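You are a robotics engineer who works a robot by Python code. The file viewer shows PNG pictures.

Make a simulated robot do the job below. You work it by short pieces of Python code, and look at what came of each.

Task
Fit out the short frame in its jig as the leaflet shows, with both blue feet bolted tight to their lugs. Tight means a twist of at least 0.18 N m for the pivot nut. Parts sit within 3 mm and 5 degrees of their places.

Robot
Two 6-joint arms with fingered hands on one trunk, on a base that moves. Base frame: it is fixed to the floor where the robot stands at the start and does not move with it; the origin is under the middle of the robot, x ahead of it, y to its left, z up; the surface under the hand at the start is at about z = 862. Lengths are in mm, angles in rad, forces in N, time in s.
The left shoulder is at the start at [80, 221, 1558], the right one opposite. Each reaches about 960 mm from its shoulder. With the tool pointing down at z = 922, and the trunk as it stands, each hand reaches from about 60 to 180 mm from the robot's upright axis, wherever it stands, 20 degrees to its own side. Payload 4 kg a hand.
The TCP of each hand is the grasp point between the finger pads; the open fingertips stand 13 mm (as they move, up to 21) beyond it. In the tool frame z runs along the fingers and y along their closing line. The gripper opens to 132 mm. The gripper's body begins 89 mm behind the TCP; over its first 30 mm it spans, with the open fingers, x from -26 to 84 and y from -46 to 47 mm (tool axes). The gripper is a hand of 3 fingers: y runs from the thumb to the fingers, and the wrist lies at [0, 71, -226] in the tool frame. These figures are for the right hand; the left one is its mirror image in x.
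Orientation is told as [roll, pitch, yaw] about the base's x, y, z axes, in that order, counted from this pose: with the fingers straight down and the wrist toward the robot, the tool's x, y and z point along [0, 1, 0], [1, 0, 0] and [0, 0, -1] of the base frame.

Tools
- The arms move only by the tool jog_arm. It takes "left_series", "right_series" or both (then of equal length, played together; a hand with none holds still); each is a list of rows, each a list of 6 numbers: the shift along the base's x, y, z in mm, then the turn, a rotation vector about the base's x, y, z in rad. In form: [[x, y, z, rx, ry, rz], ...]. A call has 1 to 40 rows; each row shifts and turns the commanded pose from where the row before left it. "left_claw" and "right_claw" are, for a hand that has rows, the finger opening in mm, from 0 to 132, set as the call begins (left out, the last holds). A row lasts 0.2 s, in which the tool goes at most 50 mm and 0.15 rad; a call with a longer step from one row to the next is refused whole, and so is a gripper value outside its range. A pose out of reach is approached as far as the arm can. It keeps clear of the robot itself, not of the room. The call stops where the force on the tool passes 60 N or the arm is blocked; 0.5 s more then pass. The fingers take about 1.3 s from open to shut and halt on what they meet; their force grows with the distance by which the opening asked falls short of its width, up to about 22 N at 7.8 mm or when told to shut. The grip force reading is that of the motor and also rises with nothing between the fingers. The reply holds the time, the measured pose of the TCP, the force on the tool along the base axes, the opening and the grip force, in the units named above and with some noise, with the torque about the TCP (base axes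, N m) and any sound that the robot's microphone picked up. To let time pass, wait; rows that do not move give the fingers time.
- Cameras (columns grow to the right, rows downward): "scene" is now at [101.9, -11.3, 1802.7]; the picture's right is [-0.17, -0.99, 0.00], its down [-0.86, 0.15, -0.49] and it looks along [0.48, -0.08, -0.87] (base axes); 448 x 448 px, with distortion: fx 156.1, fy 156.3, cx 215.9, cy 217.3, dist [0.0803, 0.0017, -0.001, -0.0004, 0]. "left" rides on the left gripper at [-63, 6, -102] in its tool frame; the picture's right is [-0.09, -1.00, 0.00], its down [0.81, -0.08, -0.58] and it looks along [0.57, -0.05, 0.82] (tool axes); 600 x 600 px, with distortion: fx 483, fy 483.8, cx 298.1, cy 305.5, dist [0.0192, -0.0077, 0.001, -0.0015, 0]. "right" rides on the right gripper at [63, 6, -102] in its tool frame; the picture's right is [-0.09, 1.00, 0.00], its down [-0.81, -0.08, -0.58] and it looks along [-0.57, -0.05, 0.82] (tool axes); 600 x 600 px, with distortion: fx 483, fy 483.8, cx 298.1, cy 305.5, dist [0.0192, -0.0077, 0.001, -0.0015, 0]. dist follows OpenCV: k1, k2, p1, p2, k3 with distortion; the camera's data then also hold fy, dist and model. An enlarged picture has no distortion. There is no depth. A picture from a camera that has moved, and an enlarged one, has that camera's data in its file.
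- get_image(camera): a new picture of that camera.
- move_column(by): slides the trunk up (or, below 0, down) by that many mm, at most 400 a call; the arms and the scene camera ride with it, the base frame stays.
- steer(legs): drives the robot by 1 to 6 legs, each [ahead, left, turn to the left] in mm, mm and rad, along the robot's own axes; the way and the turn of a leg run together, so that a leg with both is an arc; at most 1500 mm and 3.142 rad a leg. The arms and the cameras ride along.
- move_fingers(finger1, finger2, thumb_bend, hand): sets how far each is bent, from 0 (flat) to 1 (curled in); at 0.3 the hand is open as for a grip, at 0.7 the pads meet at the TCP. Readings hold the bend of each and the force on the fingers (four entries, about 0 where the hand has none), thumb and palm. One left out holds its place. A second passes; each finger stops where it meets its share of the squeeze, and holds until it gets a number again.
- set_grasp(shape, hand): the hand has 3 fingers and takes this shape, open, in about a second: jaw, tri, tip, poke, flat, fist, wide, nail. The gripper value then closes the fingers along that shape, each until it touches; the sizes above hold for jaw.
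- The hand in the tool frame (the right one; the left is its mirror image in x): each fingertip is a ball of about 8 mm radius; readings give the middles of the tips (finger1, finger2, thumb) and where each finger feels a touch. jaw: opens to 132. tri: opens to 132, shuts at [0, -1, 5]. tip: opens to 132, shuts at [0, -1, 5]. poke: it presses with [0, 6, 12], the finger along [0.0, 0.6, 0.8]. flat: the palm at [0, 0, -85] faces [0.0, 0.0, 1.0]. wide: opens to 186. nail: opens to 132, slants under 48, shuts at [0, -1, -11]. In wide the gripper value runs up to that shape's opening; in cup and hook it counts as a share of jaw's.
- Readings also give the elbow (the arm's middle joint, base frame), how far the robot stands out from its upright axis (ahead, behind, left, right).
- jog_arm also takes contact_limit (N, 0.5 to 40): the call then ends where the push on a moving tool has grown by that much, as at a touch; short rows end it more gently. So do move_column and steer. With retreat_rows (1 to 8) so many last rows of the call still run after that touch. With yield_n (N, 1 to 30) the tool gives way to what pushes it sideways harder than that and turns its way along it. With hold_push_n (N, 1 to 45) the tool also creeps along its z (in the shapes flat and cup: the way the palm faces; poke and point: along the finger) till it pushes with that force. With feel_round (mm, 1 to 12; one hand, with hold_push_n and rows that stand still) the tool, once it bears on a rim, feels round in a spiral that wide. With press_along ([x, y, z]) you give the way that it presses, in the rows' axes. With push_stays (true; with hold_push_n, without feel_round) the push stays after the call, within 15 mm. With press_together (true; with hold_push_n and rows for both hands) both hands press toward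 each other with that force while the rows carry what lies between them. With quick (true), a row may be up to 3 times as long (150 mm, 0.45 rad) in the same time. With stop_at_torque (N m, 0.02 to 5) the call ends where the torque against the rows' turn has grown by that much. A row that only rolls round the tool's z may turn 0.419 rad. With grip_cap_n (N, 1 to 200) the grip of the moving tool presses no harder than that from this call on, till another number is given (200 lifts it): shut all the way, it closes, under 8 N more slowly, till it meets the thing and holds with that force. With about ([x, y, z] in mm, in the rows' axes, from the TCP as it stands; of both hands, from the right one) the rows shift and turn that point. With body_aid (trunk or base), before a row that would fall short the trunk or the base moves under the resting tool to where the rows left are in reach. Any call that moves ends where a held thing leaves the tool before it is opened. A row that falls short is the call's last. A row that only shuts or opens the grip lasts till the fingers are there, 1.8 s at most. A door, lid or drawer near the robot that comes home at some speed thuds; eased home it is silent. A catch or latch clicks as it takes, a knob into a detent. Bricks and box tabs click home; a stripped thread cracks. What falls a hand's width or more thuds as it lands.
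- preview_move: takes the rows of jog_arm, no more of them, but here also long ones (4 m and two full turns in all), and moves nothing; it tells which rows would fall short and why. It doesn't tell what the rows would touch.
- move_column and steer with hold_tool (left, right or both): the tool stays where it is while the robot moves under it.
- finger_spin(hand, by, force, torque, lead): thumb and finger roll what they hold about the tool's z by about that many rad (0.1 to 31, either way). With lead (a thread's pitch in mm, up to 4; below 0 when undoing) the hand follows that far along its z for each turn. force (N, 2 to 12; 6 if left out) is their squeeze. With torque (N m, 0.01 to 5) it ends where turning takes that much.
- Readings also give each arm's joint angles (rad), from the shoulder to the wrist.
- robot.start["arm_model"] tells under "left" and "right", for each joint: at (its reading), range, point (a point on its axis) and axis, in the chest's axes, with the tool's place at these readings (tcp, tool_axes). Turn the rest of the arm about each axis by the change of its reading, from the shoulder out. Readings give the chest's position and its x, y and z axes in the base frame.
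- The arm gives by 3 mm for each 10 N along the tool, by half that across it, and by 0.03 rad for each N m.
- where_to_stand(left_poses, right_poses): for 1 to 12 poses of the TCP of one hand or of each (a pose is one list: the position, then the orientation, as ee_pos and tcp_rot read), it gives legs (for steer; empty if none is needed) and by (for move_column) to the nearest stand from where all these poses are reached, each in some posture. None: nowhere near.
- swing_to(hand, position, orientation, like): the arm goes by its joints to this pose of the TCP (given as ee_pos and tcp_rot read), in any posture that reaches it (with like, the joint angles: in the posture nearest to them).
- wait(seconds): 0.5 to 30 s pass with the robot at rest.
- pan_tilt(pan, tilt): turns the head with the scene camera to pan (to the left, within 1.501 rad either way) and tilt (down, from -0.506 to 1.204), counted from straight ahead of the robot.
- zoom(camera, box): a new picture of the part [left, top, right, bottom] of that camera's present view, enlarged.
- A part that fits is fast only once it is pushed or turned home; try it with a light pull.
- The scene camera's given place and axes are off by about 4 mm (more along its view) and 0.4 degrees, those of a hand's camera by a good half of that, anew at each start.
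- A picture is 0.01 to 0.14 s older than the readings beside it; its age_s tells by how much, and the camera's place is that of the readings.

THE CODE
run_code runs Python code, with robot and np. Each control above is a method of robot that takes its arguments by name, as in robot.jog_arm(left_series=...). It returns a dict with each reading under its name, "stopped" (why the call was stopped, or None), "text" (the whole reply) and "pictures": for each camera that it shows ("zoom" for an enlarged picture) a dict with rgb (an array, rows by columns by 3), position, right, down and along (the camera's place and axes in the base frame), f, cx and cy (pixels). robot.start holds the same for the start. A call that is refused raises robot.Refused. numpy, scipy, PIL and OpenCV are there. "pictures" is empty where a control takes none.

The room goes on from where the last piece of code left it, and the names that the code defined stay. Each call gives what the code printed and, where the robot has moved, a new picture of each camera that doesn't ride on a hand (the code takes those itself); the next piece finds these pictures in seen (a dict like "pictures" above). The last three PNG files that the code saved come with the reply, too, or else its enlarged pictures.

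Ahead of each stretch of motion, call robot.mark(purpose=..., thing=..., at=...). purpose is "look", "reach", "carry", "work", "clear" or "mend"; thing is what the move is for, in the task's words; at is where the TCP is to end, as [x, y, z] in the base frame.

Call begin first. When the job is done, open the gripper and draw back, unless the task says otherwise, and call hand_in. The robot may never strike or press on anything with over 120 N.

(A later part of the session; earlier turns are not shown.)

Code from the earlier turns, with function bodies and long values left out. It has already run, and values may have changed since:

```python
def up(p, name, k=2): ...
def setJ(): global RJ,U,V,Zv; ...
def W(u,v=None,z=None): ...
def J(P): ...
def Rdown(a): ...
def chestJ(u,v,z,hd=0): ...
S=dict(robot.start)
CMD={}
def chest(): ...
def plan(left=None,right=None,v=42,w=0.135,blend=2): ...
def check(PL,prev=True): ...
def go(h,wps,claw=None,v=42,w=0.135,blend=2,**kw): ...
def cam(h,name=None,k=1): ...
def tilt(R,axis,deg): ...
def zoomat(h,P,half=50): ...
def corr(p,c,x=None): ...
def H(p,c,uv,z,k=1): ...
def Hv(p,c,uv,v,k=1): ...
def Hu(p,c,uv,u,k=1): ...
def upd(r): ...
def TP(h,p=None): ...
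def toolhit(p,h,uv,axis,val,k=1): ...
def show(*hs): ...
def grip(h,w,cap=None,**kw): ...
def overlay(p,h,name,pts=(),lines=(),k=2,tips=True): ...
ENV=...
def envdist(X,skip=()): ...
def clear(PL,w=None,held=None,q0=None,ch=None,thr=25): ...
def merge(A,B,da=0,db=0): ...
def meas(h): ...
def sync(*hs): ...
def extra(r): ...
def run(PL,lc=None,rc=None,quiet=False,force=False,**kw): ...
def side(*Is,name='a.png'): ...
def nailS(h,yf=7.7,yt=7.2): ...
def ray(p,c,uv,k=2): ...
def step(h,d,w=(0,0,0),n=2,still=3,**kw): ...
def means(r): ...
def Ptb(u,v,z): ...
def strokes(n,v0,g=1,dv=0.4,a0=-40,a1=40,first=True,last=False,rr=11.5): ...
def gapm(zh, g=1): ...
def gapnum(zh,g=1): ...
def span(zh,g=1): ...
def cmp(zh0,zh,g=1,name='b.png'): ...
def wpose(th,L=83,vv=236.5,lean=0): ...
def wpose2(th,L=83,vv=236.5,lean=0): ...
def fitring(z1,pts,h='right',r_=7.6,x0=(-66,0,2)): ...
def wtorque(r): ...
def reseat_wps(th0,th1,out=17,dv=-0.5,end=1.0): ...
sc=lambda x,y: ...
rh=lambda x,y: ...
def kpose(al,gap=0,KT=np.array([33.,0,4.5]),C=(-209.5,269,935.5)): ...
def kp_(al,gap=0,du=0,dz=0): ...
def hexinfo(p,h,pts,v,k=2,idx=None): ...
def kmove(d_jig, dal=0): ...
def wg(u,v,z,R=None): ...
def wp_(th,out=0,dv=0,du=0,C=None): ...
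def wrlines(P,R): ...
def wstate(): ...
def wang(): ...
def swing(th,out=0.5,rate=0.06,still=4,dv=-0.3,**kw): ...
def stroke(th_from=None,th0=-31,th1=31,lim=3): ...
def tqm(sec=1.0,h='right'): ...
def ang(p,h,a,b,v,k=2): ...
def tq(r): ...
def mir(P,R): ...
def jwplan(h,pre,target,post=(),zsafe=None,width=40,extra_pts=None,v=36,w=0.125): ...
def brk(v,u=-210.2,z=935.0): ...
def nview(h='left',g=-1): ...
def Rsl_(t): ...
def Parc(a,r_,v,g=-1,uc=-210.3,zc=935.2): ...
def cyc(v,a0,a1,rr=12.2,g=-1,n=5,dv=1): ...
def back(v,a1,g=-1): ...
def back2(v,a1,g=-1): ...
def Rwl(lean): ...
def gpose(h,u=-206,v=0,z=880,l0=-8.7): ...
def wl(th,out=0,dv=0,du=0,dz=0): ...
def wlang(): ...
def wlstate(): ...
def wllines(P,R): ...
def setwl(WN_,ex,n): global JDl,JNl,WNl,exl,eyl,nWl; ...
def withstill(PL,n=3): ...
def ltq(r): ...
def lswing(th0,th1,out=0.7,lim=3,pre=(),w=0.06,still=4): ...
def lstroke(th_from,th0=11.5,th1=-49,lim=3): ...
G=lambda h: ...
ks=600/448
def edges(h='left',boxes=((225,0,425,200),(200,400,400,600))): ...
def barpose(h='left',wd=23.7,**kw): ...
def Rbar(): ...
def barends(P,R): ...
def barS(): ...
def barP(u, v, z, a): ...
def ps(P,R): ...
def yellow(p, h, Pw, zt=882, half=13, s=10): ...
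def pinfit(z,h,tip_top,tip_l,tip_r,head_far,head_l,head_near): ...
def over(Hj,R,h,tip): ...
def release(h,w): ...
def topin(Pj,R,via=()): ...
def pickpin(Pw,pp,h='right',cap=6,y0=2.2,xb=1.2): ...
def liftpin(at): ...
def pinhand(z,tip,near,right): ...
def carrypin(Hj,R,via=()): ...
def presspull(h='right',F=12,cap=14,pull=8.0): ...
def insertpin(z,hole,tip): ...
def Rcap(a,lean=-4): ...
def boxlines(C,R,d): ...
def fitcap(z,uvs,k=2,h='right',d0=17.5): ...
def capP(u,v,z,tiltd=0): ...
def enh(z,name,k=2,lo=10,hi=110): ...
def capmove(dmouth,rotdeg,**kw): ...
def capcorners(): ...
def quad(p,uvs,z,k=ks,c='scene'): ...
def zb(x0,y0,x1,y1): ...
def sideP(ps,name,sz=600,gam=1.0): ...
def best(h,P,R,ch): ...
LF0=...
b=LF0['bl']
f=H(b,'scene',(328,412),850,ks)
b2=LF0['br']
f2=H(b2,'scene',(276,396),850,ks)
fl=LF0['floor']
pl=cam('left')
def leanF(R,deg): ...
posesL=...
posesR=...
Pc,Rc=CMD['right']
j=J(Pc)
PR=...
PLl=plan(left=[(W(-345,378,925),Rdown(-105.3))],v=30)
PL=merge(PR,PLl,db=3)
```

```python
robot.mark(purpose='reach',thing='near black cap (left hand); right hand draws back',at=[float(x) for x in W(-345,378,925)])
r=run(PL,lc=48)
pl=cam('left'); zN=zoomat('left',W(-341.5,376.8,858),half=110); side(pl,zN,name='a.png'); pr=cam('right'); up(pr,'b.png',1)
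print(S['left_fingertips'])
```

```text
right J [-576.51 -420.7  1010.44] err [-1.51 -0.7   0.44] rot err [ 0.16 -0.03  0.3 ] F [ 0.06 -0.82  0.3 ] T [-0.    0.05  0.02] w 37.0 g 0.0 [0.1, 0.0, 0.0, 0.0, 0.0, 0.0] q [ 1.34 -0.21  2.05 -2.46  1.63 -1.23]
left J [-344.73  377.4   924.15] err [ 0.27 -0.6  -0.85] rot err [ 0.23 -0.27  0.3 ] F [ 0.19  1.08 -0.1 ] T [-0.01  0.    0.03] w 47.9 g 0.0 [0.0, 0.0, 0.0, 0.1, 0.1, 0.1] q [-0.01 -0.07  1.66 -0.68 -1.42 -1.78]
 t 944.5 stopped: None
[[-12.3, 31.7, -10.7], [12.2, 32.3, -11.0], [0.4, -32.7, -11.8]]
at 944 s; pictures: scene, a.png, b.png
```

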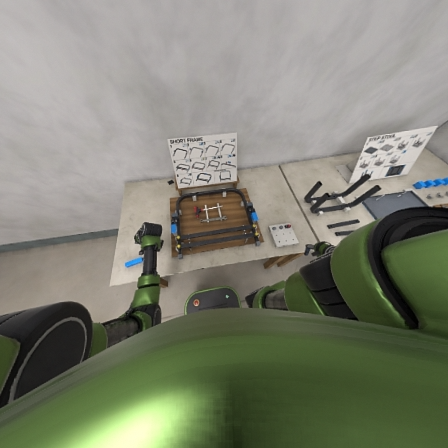

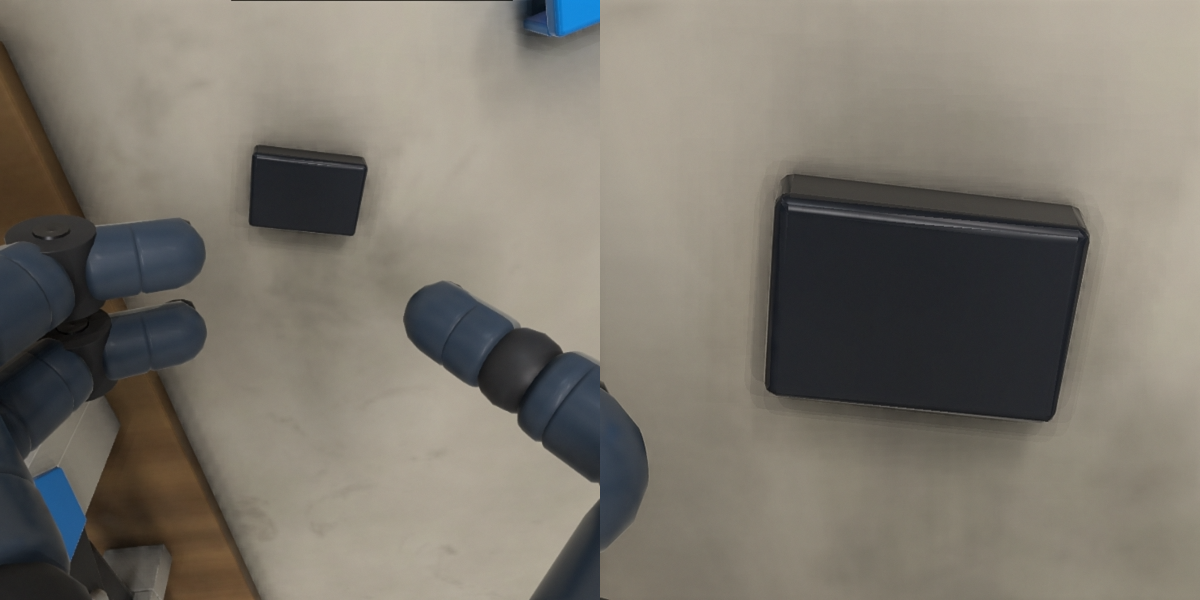

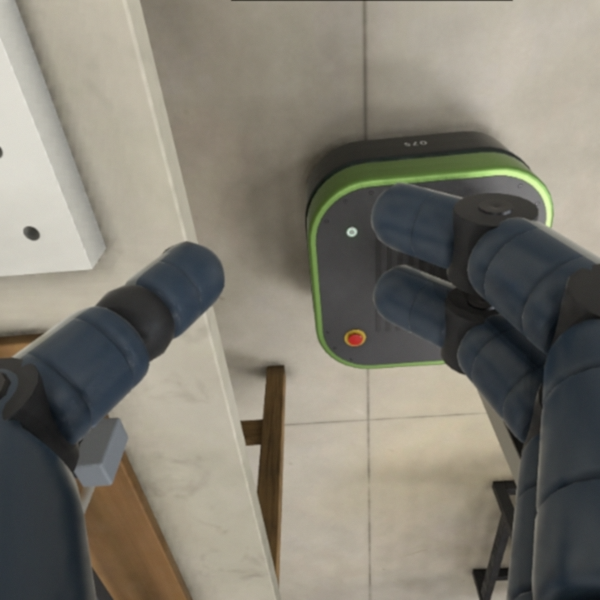

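```python
q=corr(pr,'right'); c=J(q['position'])
for uv in ((480,392),(518,480)):
    d=ray(q,uv); d=np.array(d[1] if isinstance(d,tuple) else d)@RJ
    print(uv,[ (vv,(c+d*(vv-c[1])/d[1]).round(0)) for vv in (0,90,170)])
enh(zN,'a.png',k=2,lo=10,hi=160)
```

```text
(480, 392) [(0, array([-781.,    0.,  655.])), (90, array([-819.,   90.,  570.])), (170, array([-852.,  170.,  495.]))]
(518, 480) [(0, array([-782.,    0.,  788.])), (90, array([-819.,   90.,  728.])), (170, array([-852.,  170.,  674.]))]
at 944 s; pictures: a.png
```

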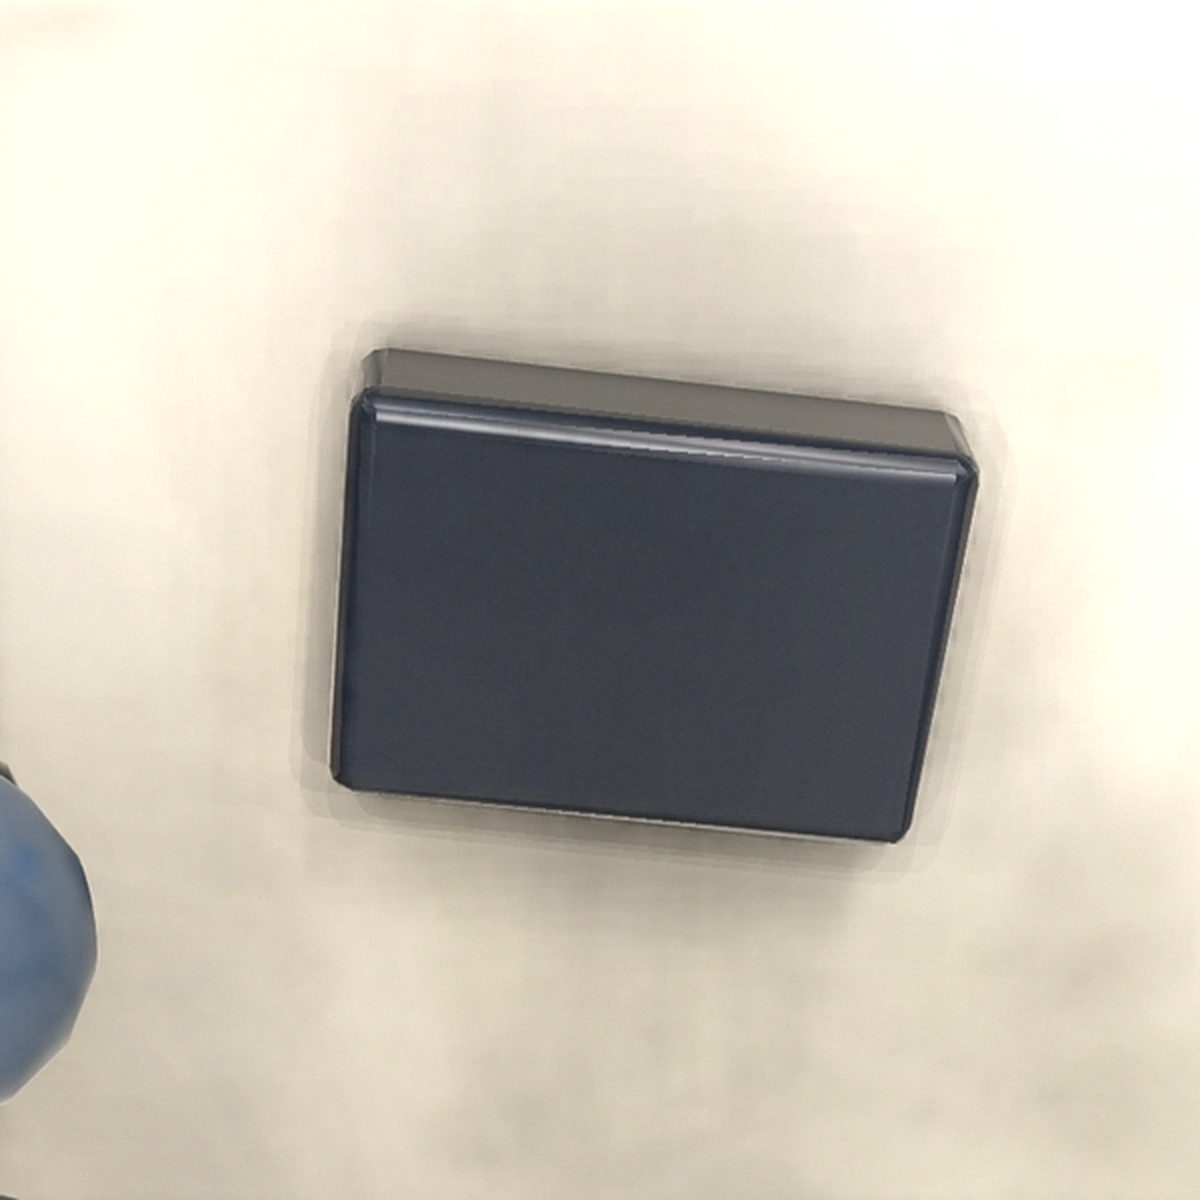

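```python
for zt in (858,859,860):
    Y=quad(zN,[(352,392),(980,460),(908,843),(329,787)],zt,k=2,c='left')
print(H(zN,'left',(365,347),850,2),H(zN,'left',(960,412),850,2))
Y=np.array([H(zN,'left',b,859,2) for b in [(352,392),(980,460),(908,843),(329,787)]])
P,R=TP('left',zN); print('in tool',(W(Y.mean(0))-P)@R, J(P), np.degrees(np.arctan2(*(R[:,1]@RJ)[[1,0]])))
```

```text
[[-360.4, 361.3], [-349.1, 400.8], [-322.2, 393.2], [-333.5, 353.5]] c [-341.3  377.2  858. ] sides [41.0, 28.0, 41.3, 28.1] long dir -106.0
   [[-360.7, 361.5], [-349.4, 400.7], [-322.7, 393.2], [-334.0, 353.7]] c [-341.7  377.3  859. ] sides [40.8, 27.8, 41.1, 27.9] long dir -106.0
   [[-361.0, 361.6], [-349.8, 400.6], [-323.2, 393.1], [-334.4, 353.9]] c [-342.1  377.3  860. ] sides [40.5, 27.6, 40.8, 27.7] long dir -106.0
[-360.84  361.69  850.  ] [-349.67  400.4   850.  ]
in tool [ 2.73 -0.3  65.16] [-344.73  377.4   924.15] -104.9970021650081
at 944 s; pictures: none, as the robot has not moved
```

```python
Rn=Rdown(-106.0)
robot.mark(purpose='reach',thing='near black cap',at=[float(x) for x in W(-341.9,377.3,850)])
Pc,Rc=CMD['left']; e=meas('left')[0]-Pc; e[2]=0
r=go('left',[(W(-341.9,377.3,885)-e*0.5,Rn),(W(-341.9,377.3,866)-e*0.5,Rn)],v=20,blend=1)
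pl=cam('left'); C=W(-341.9,377.3,855.5)
I=overlay(pl,'left',None,lines=boxlines(C,Rn,(28,41,11)),k=3).crop((300,450,1500,1350)); I.save('a.png')
```

```text
left J [-342.84  379.03  865.58] err [-0.88  1.66 -0.42] rot err [ 0.15 -0.01 -0.11] F [0.21 0.06 0.1 ] T [-0.01 -0.01  0.02] w 47.9 g 0.0 [0.0, 0.0, 0.1, 0.0, 0.0, 0.0] q [-0.01 -0.04  1.45 -0.71 -1.27 -1.68]
 t 946.1 stopped: None
at 946 s; pictures: scene, a.png
```

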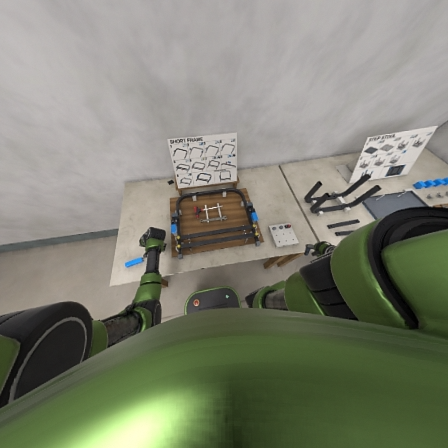

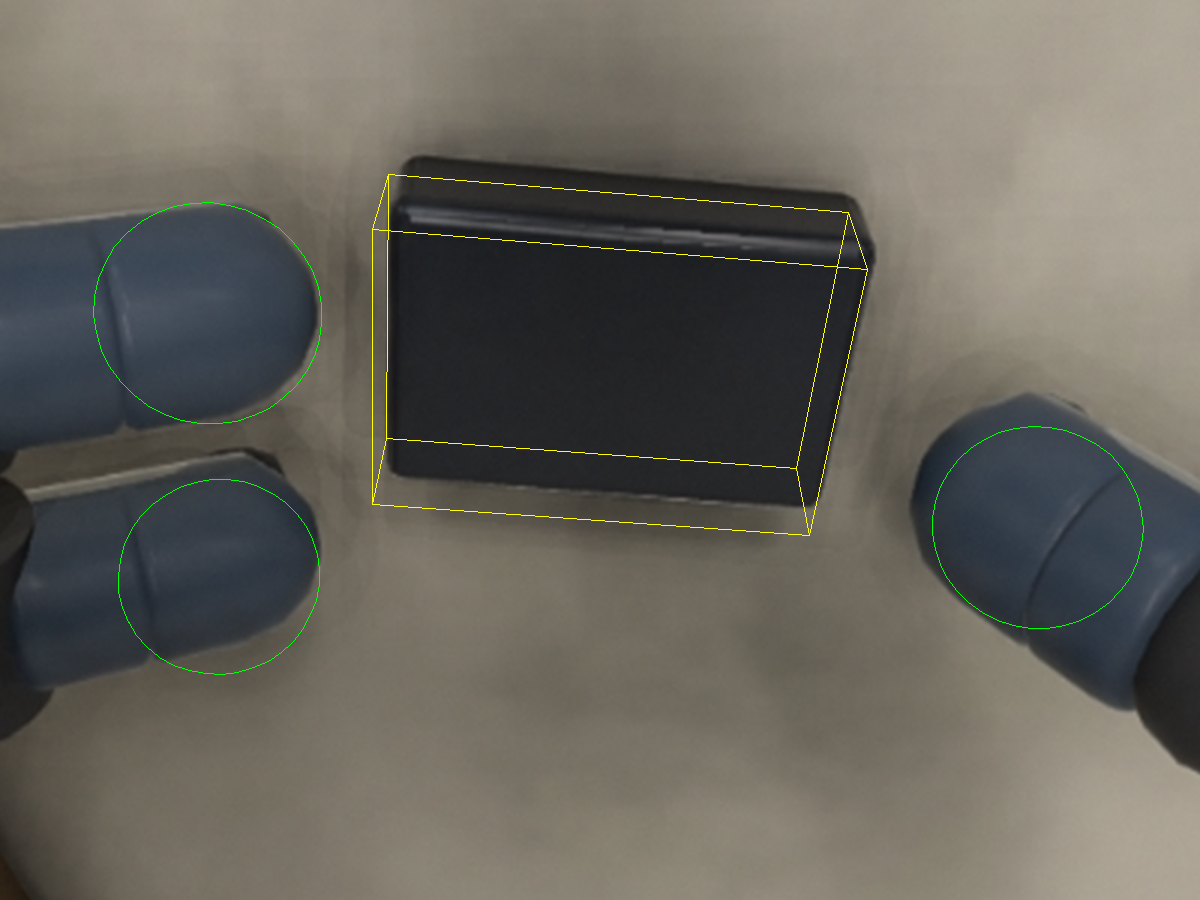

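```python
Pc,Rc=CMD['left']; P1=Pc+Rc@np.array([0.7,0.3,0])
r=go('left',[(P1+np.array([0,0,-10.]),Rc),(P1+np.array([0,0,-22.]),Rc)],v=5,blend=0.5,contact_limit=2.5)
assert r['stopped'] and meas('left')[0][2]<853
r=grip('left',0,cap=10,hold_push_n=3); print(S['left_touch']); sync('left')
pl=cam('left'); I=overlay(pl,'left',None,k=3).crop((300,450,1500,1350)); I.save('a.png')
```

```text
left J [-340.7   380.56  848.57] err [ 0.27  0.92 -0.31] rot err [0.   0.01 0.  ] F [0.02 0.1  1.1 ] T [0.07 0.02 0.01] w 47.7 g 0.1 [0.0, 0.1, 0.0, 0.0, 1.3, 0.1] q [-0.01 -0.02  1.38 -0.72 -1.23 -1.64]
 t 947.9 stopped: stopped in row 5 (left hand): the force on the tool changed by as much as was asked; the commanded pose now lies on the row's line, as far along as the tool got
   > stopped in row 5 (left hand): the force on the tool changed by as much as was asked; the commanded pose now lies on the row's line, as far along as the tool got
left J [-341.8   377.85  848.26] err [-0.84 -1.8  -0.63] rot err [-0.05  0.03 -0.06] F [-1.08  0.8   3.  ] T [-0.   -0.01  0.  ] w 38.3 g 10.4 [4.6, 4.4, 0.1, 0.1, 10.9, 0.0] q [-0.01 -0.02  1.37 -0.72 -1.23 -1.64]
 t 949.4 stopped: None
   tips [[-12.7, 27.4, -10.6], [12.0, 27.0, -11.5], [0.3, -27.0, -13.5]]
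[[-12.0, 20.8, -10.2], [11.7, 20.6, -10.9], [0.7, -22.2, -10.6]]
at 949 s; pictures: scene, a.png
```

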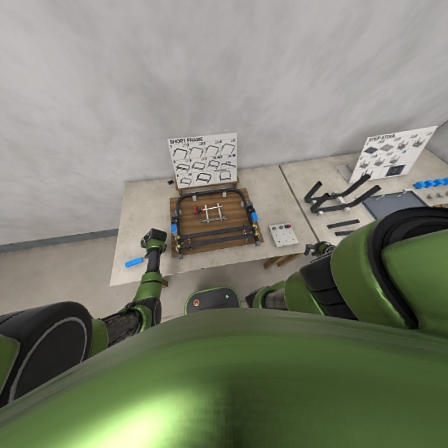

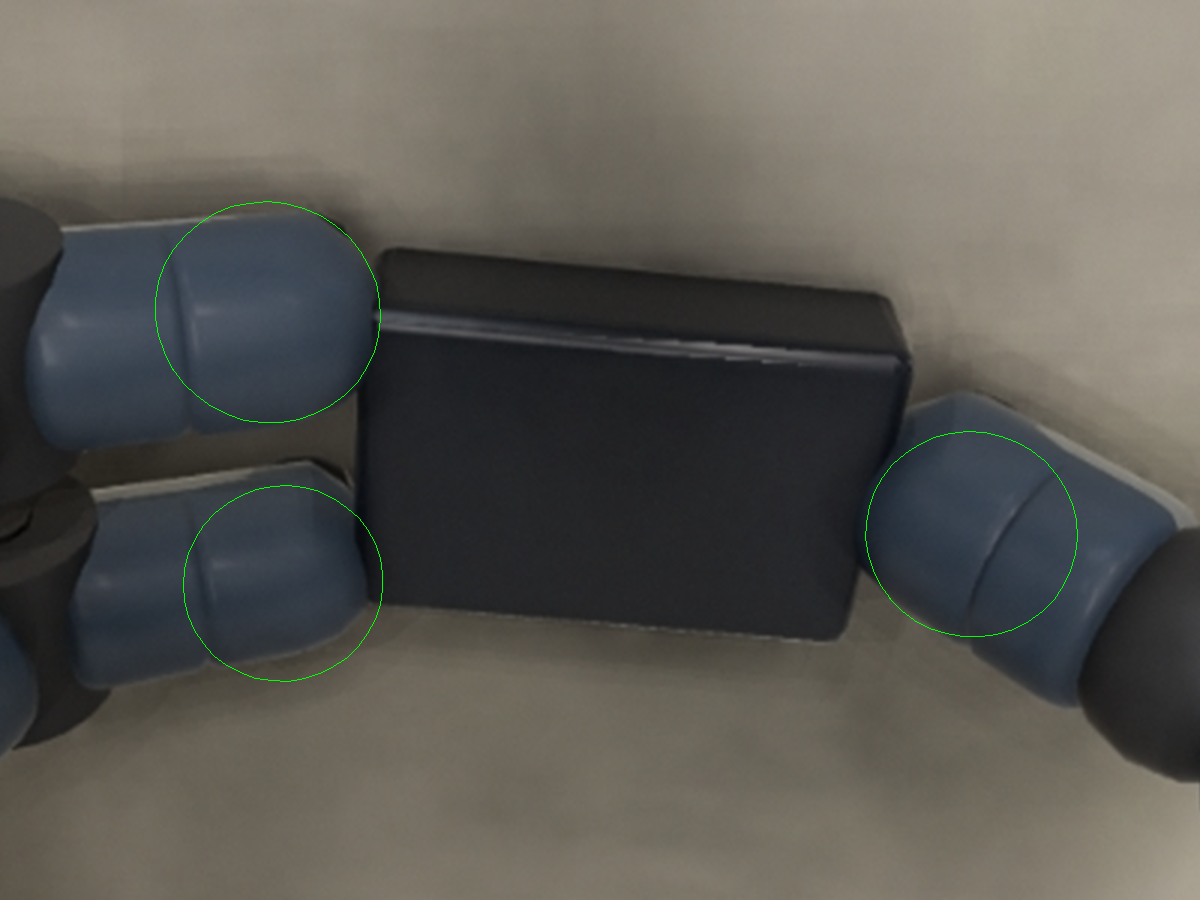

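```python
zG=zoomat('left',TP('left')[0]+np.array([0,0,8.]),half=100); BC0=zG
robot.mark(purpose='carry',thing='black cap to the left lug box',at=[float(x) for x in W(-175.4,242.3,947)])
Pc,Rc=CMD['left']; j=J(Pc)
A=plan(left=[(Pc+np.array([0,0,16.]),Rc)],v=8,blend=0.05)
CMDs=CMD['left']; CMD['left']=(Pc+np.array([0,0,16.]),Rc)
B=plan(left=[(W(j[0]+5,j[1],910),Rc),(W(-260,335,985),Rdown(-97)),(W(-180,250,985),Rdown(-90)),(W(-175.4,242.3,967),Rdown(-90))],v=36,blend=1.5)
CMD['left']=CMDs
def cat(A,B):
    return {h:(A[h][0]+B[h][0],np.vstack([A[h][1],B[h][1][1:]]),np.concatenate([A[h][2],B[h][2][1:]])) for h in A}
PL=cat(A,B); print(len(A['left'][0]),len(B['left'][0]),len(A['left'][1]))
def clearS(PL,h,Sp,thr=20):
    D=[envdist(np.c_[Sp[:,:3]@R.T+P,Sp[:,3]]) for P,R in zip(PL[h][1],PL[h][2])]
    print(h,'near:',{k:(int(min(d[k] for d in D)),int(np.argmin([d[k] for d in D]))) for k in ENV if min(d[k] for d in D)<thr})
check(PL); clearS(PL,'left',nailS('left',27,27))
r=run(PL)
pl=cam('left'); zB=zoomat('left',W(-175.4,242.3,962),half=100); side(pl,zB,name='a.png'); enh(zB,'b.png',k=2,lo=5,hi=170)
```

```text
2 10 3
left 12 rows; end q [-0.25  0.55  0.93 -0.68 -1.66 -1.32] min margin 0.29@9 max err 0.000 dq 0.16
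every row is in reach
left fingertips at the last pose, as now bent (base frame): [[661.0, 57.0, 976.0], [685.0, 61.0, 976.0], [664.0, 112.0, 978.0]]
left near: {'table': (0, 0), 'boxL': (14, 12)}
left J [-177.51  240.94  964.86] err [-2.11 -1.36 -2.14] rot err [-0.17  0.38 -0.39] F [-0.68  0.73 -0.6 ] T [0.01 0.01 0.03] w 38.5 g 9.7 [4.6, 4.4, 0.1, 0.1, 9.0, 0.0] q [-0.26  0.53  0.98 -0.67 -1.68 -1.34]
 t 952.4 stopped: None
at 952 s; pictures: scene, a.png, b.png
```

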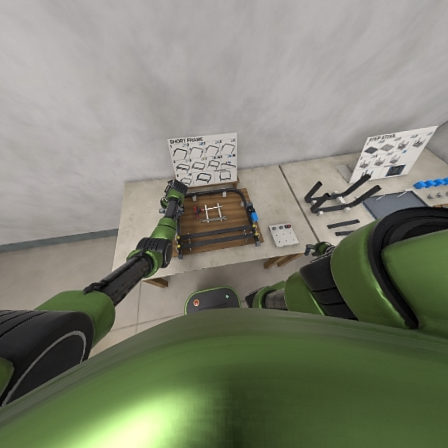

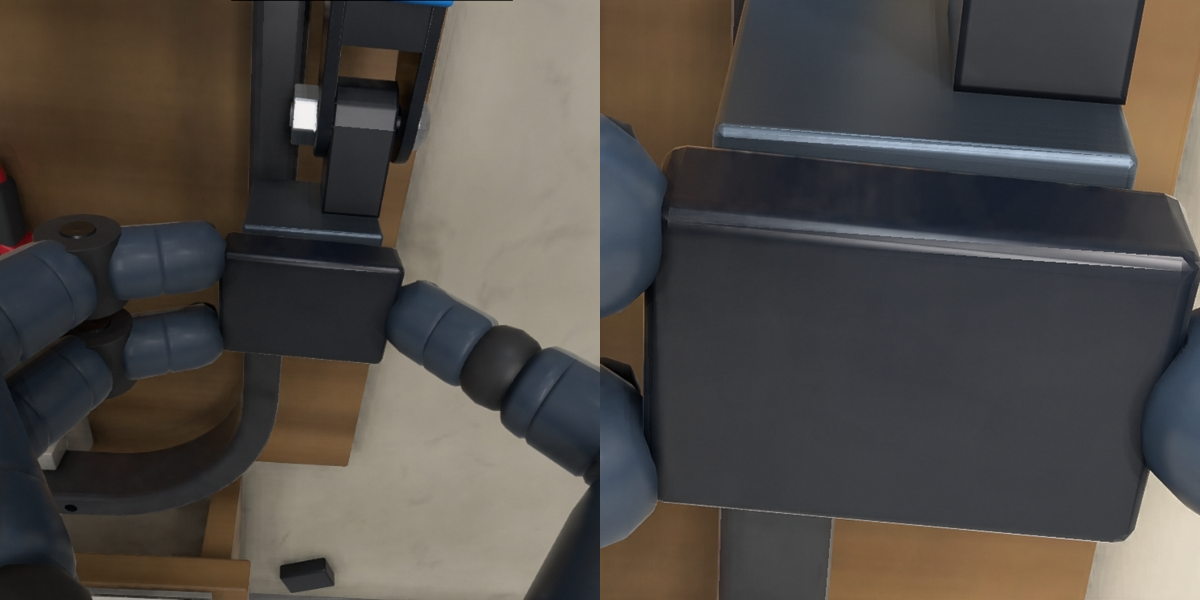

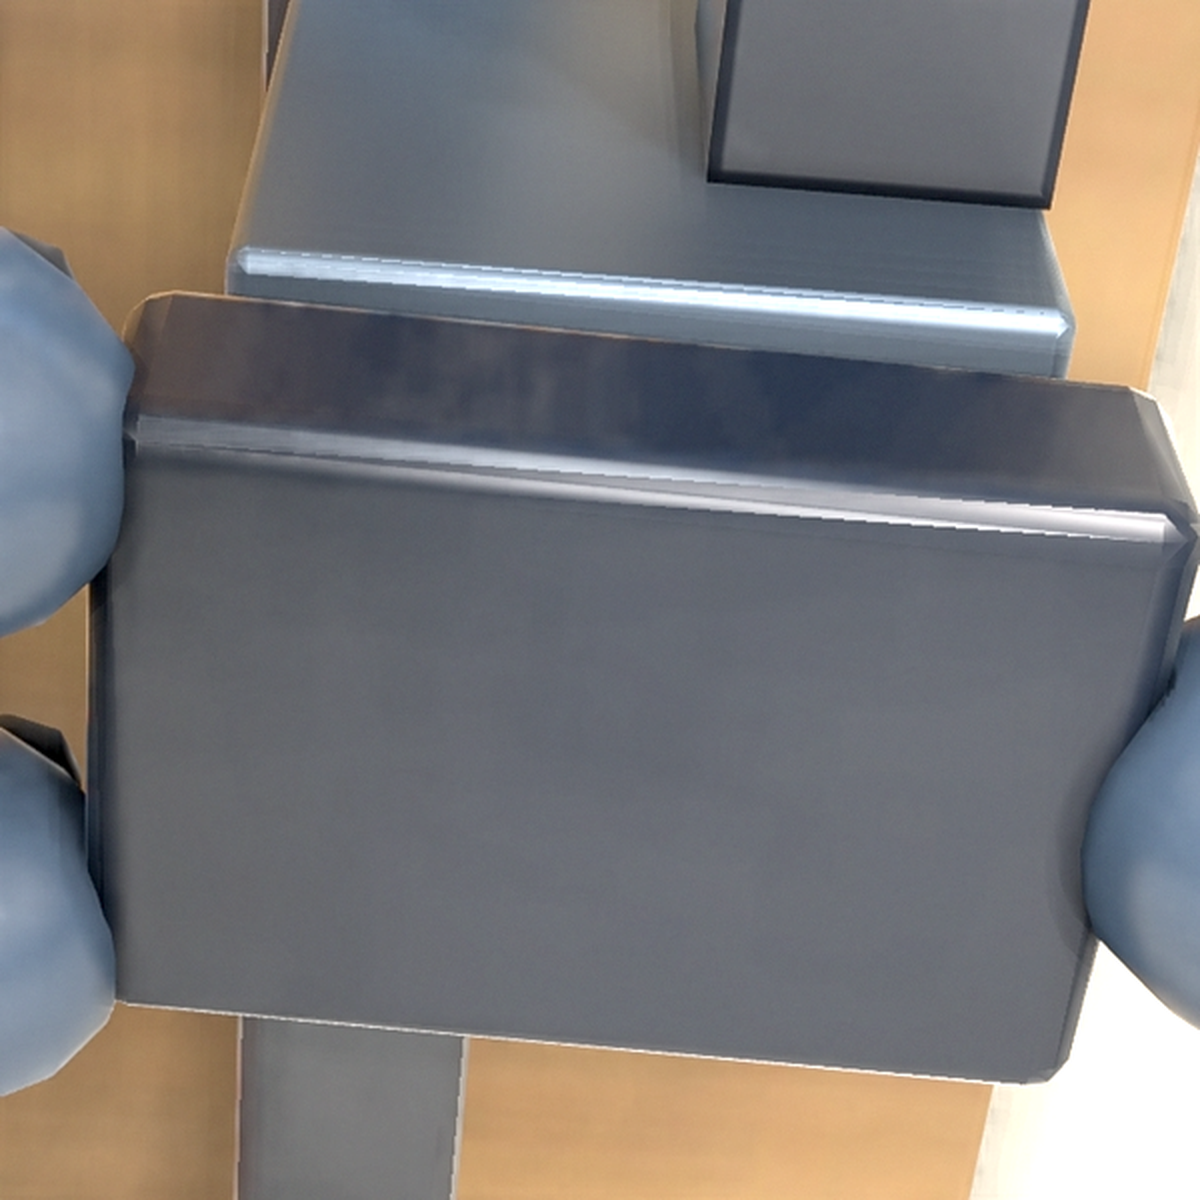

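```python
P,R=TP('left',zB); print(J(P),(R[:,2]@RJ))
for zb_ in (-1,-1.7,-2.5):
    a=toolhit(zB,'left',(135,291),2,zb_,2); b=toolhit(zB,'left',(1160,389),2,zb_,2)
    c=toolhit(zB,'left',(130,412),2,zb_-9.5,2); d=toolhit(zB,'left',(1190,513),2,zb_-9.5,2)
    e=toolhit(zB,'left',(115,1000),2,zb_-10.5,2); f=toolhit(zB,'left',(1040,1083),2,zb_-10.5,2)
    print(zb_,a,b,c,d,e,f,np.linalg.norm(a-b).round(1)); print('    J',J(P+R@a),J(P+R@b))
for zt in (955,956,957):
    a=H(zB,'left',(228,245),zt,2); b=H(zB,'left',(1076,315),zt,2); print(zt,a,b,np.linalg.norm(a-b).round(1),(a+b)/2)
print('lug',H(zB,'left',(708,181),947,2),H(zB,'left',(1050,208),947,2))
side(BC0,zB,name='a.png')
```

```text
[-177.51  240.94  964.86] [-0.01 -0.   -1.  ]
-1 [-14.08  20.59  -1.  ] [-13.51 -20.09  -1.  ] [-14.02  19.57 -10.5 ] [-13.39 -19.67 -10.5 ] [ 13.2   19.97 -11.5 ] [ 14.13 -19.01 -11.5 ] 40.7
    J [-191.72  220.45  966.02] [-190.88  261.12  965.89]
-1.7 [-14.43  20.5   -1.7 ] [-13.87 -19.89  -1.7 ] [-14.41  19.49 -11.2 ] [-13.78 -19.46 -11.2 ] [ 12.6   19.88 -12.2 ] [ 13.52 -18.8  -12.2 ] 40.4
    J [-192.07  220.54  966.72] [-191.24  260.93  966.6 ]
-2.5 [-14.84  20.4   -2.5 ] [-14.28 -19.68  -2.5 ] [-14.86  19.39 -12.  ] [-14.24 -19.23 -12.  ] [ 11.91  19.77 -13.  ] [ 12.82 -18.57 -13.  ] 40.1
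    J [-192.47  220.65  967.52] [-191.65  260.72  967.4 ]
955 [-188.73  222.99  955.  ] [-188.59  259.68  955.  ] 36.7 [-188.66  241.34  955.  ]
956 [-189.21  223.09  956.  ] [-189.07  259.45  956.  ] 36.4 [-189.14  241.27  956.  ]
957 [-189.69  223.18  957.  ] [-189.55  259.22  957.  ] 36.0 [-189.62  241.2   957.  ]
lug [-189.93  243.77  947.  ] [-189.95  259.35  947.  ]
at 952 s; pictures: a.png
```

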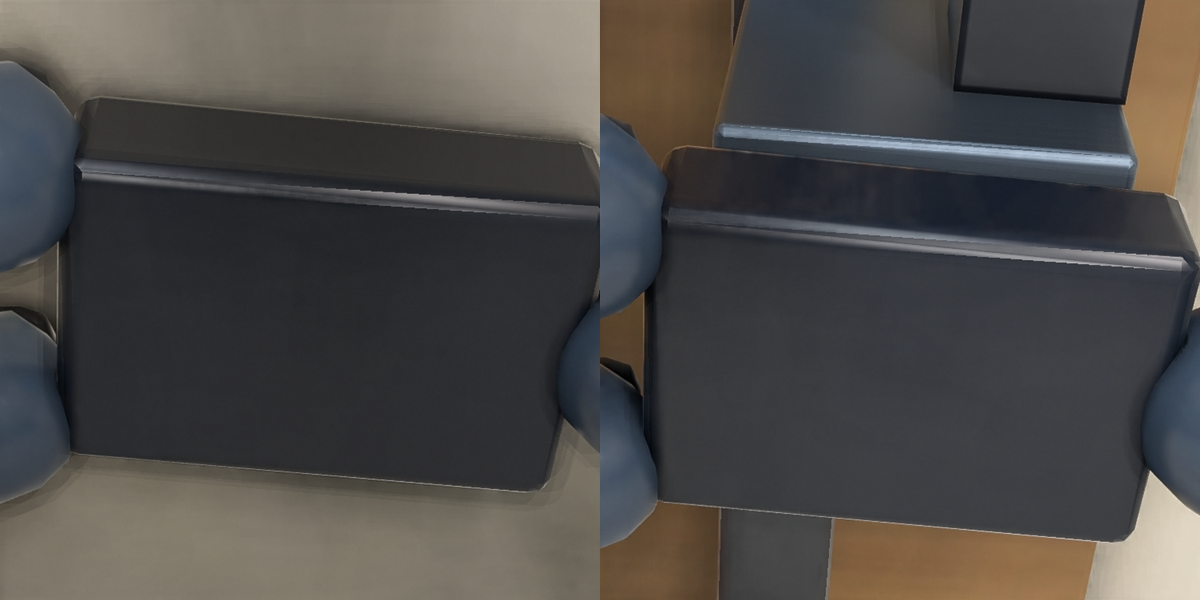

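```python
Pc,Rc=CMD['left']; R1=tilt(Rc,Zv,1.0); P1=Pc+RJ@np.array([-0.1,0.5,-4])
r=go('left',[(P1,R1),(P1+np.array([0,0,-18.]),R1)],v=3,blend=0.5,contact_limit=3)
print(meas('left')[0][2])
zB2=zoomat('left',W(-177,241,957),half=110); enh(zB2,'b.png',k=2,lo=5,hi=170)
```

```text
left J [-175.41  242.16  953.97] err [-0.09  0.27  0.29] rot err [ 0.   -0.   -0.04] F [ 0.75 -0.94  1.2 ] T [0.02 0.01 0.01] w 37.4 g 9.9 [4.6, 4.5, 0.0, 0.1, 8.2, 0.2] q [-0.25  0.54  0.92 -0.67 -1.65 -1.3 ]
 t 954.1 stopped: stopped in row 6 (left hand): the force on the tool changed by as much as was asked; the commanded pose now lies on the row's line, as far along as the tool got
   > stopped in row 6 (left hand): the force on the tool changed by as much as was asked; the commanded pose now lies on the row's line, as far along as the tool got
953.685842442113
at 954 s; pictures: scene, b.png
```

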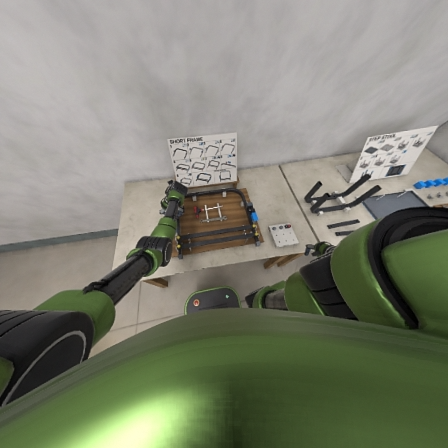

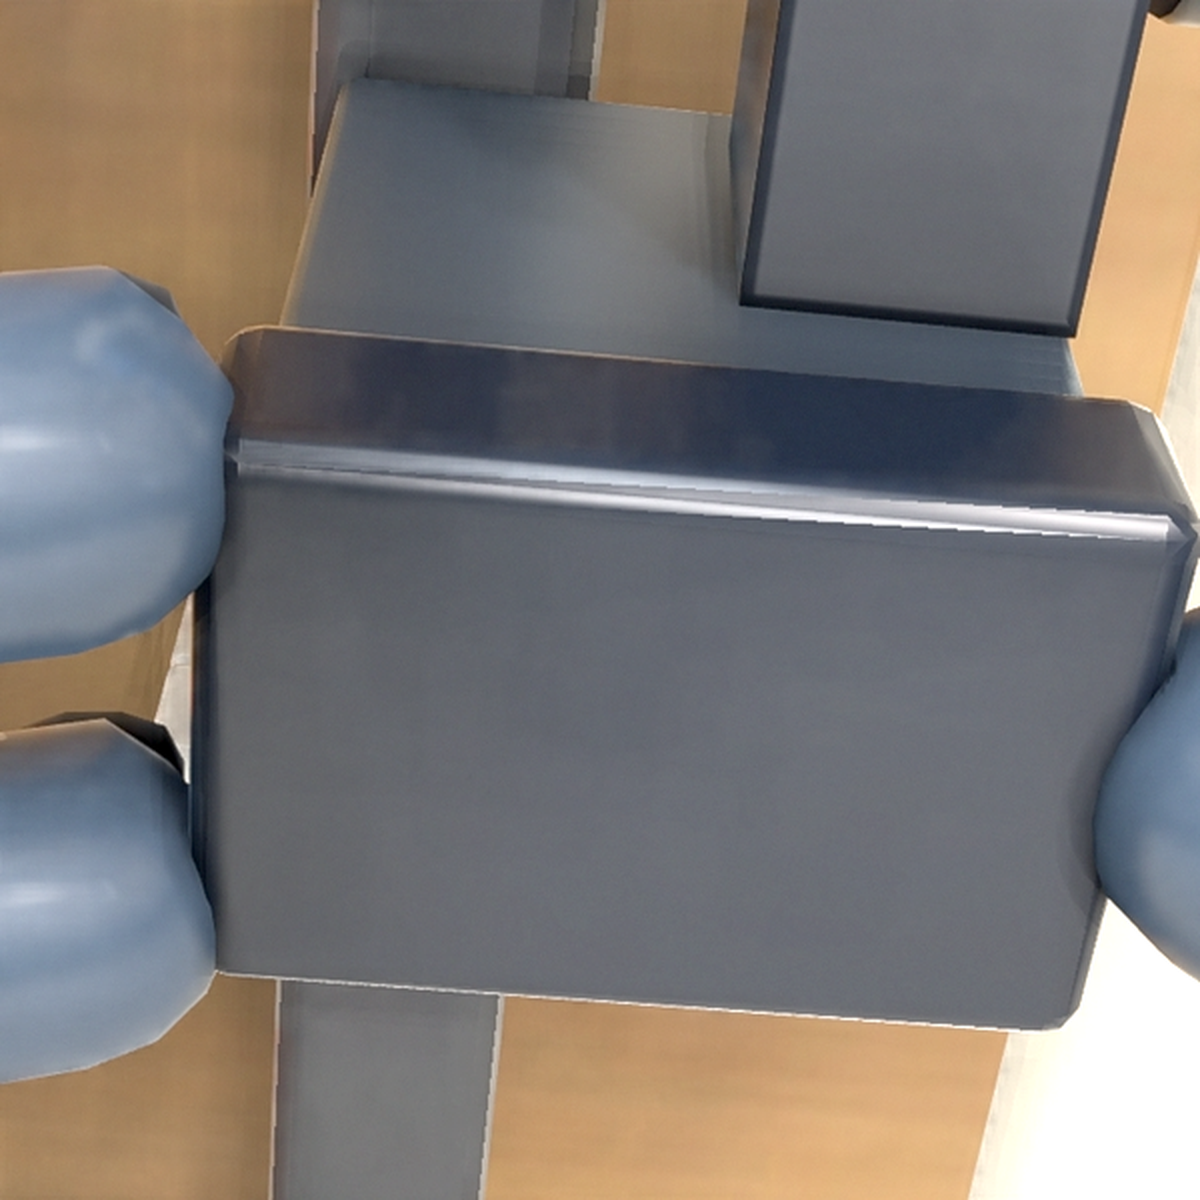

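```python
P,R=TP('left',zB2); print(J(P))
a=toolhit(zB2,'left',(217,322),2,-1.5,2); b=toolhit(zB2,'left',(1160,403),2,-1.5,2); print(a,b,J(P+R@a),J(P+R@b),J(P+R@(a+b)/2))
print('lug',H(zB2,'left',(740,304),947,2),H(zB2,'left',(1076,337),947,2),'box foot',H(zB2,'left',(342,78),921,2))
uu=H(zB2,'left',(740,304),947,2)[0]+0.5
print('box side',Hu(zB2,'left',(281,324),uu,2),Hu(zB2,'left',(1082,393),uu,2))
```

```text
[-175.41  242.16  953.97]
[-14.42  20.92  -1.5 ] [-14.3  -19.93  -1.5 ] [-189.57  221.07  955.6 ] [-189.93  261.93  955.48] [-189.75  241.5   955.54]
lug [-188.68  243.96  947.  ] [-188.65  259.65  947.  ] box foot [-187.4   223.28  921.  ]
box side [-188.18  223.49  952.45] [-188.18  259.37  951.73]
at 954 s; pictures: none, as the robot has not moved
```

```python
robot.mark(purpose='work',thing='press black cap onto the left lug box',at=[float(x) for x in W(-175.6,242.3,947)])
r=step('left',[-0.6,0,0],w=(0,0,-0.4),n=2,still=4,hold_push_n=4); show('left'); extra(r); print(meas('left')[0][2])
zB3=zoomat('left',W(-177,243,955),half=110); enh(zB3,'b.png',k=2,lo=5,hi=170)
```

```text
left meanF [ 0.62 -0.78  1.57] fingers [4.5, 4.3, 0.1, 0.0, 9.2, 0.0] T [ 0.01 -0.    0.  ]
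right meanF [ 0.18 -0.11  0.1 ] fingers [0.0, 0.0, 0.0, 0.0, 0.0, 0.0] T [ 0.04 -0.02 -0.02]
  t 955.7 None
   > heard: snap
left J [-176.31  241.6   947.7 ] err [-0.75 -0.02 -0.15] rot err [-0.03 -0.03  0.04] F [0.48 0.42 3.5 ] T [ 0.01 -0.    0.  ] w 37.4 g 10.1 [4.5, 4.3, 0.1, 0.0, 9.2, 0.0] q [-0.25  0.54  0.9  -0.67 -1.63 -1.29]
 t 955.7 stopped: None
   > left_mean force: [0.75, -0.66, 1.57]
   > right_mean force: [0.2, -0.08, 0.1]
   > heard: snap
947.8524315141274
at 956 s; pictures: scene, b.png
```

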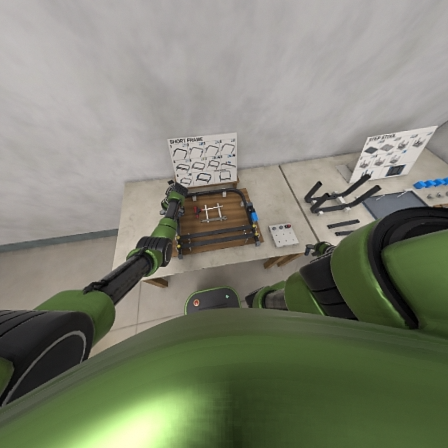

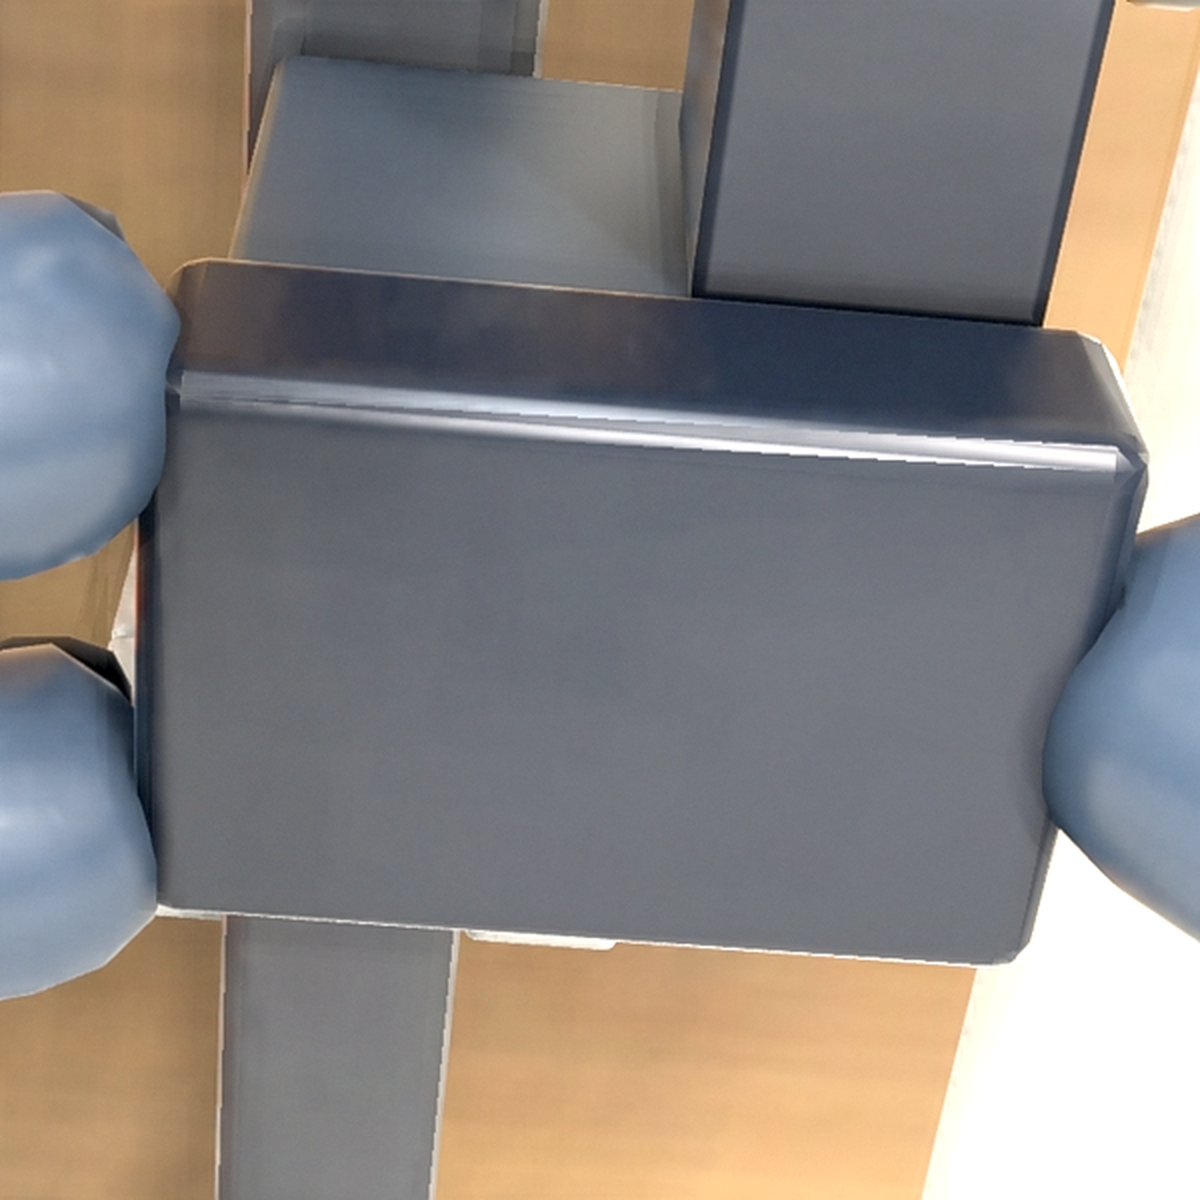

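```python
r=upd(robot.jog_arm(left_series=[[0]*6]*4,hold_push_n=9,grip_cap_n=12)); sync('left'); show('left'); extra(r); z0=meas('left')[0][2]
r=step('left',[0,0,5.5],n=2,still=3); print(z0,meas('left')[0][2])
zB4=zoomat('left',W(-177,243,955),half=110); side(zB3,zB4,name='b.png')
```

```text
left J [-176.15  241.07  944.68] err [ 0.13  0.49 -0.41] rot err [-0.03 -0.03 -0.01] F [0.55 0.82 8.  ] T [-0.02 -0.03  0.03] w 37.6 g 12.2 [6.0, 6.3, 0.1, 0.0, 13.1, 0.1] q [-0.25  0.54  0.89 -0.67 -1.62 -1.28]
 t 956.7 stopped: None
   > left_mean force: [0.76, 0.19, 5.62]
   > right_mean force: [-0.13, -0.01, 0.27]
left meanF [ 1.29 -0.93 -0.38] fingers [5.6, 5.9, 0.0, 0.0, 10.3, 0.1] T [ 0.03 -0.01  0.01]
right meanF [0.03 0.18 0.02] fingers [0.0, 0.0, 0.0, 0.1, 0.1, 0.0] T [ 0.02 -0.   -0.03]
  t 957.8 None
945.0908606644878 947.0130451311582
at 958 s; pictures: scene, b.png
```

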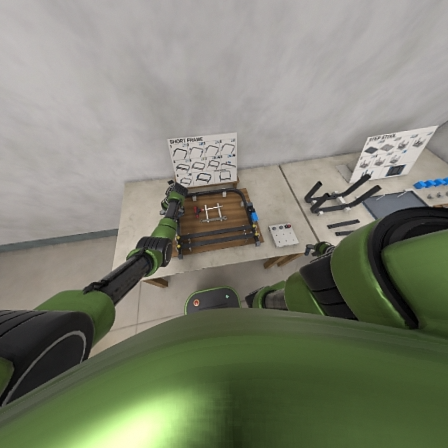

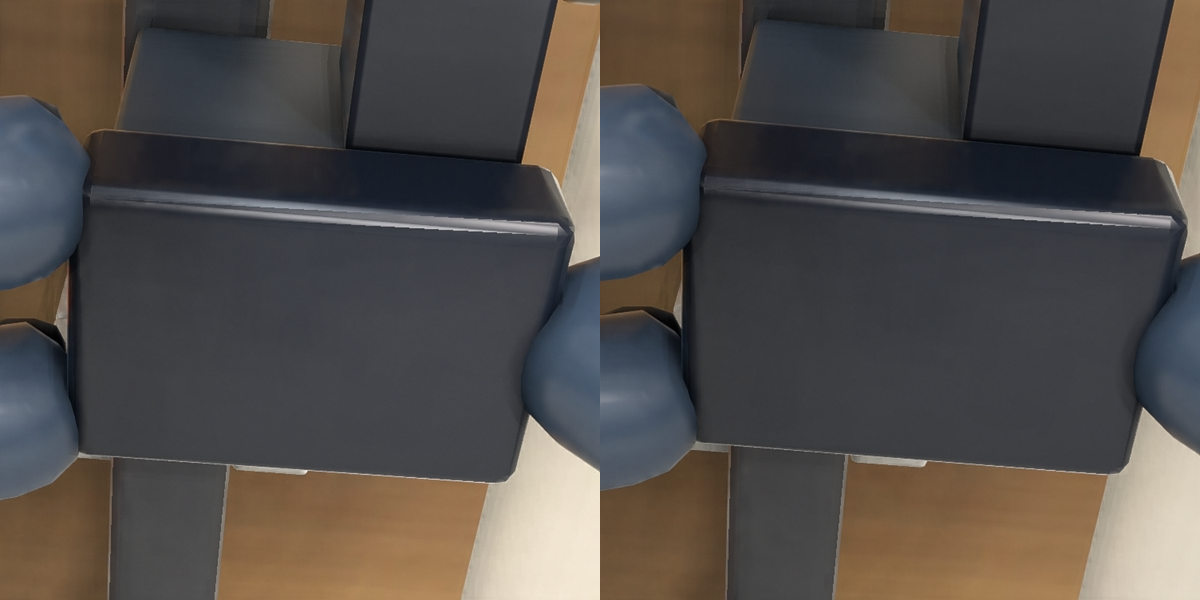

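```python
r=step('left',[0,0,2.6],n=1,still=3); print(meas('left')[0][2]); extra(r)
zB5=zoomat('left',W(-177,243,955),half=110); side(zB4,zB5,name='b.png')
```

```text
left meanF [ 1.01  0.17 -4.92] fingers [4.4, 5.0, 0.1, 0.0, 9.5, 0.0] T [0.04 0.03 0.  ]
right meanF [-0.11  0.03 -0.37] fingers [0.0, 0.0, 0.0, 0.0, 0.1, 0.0] T [ 0.07  0.02 -0.01]
  t 958.7 None
948.0214896014513
   > left_mean force: [0.97, 0.34, -4.92]
   > right_mean force: [-0.11, 0.01, -0.37]
at 959 s; pictures: scene, b.png
```

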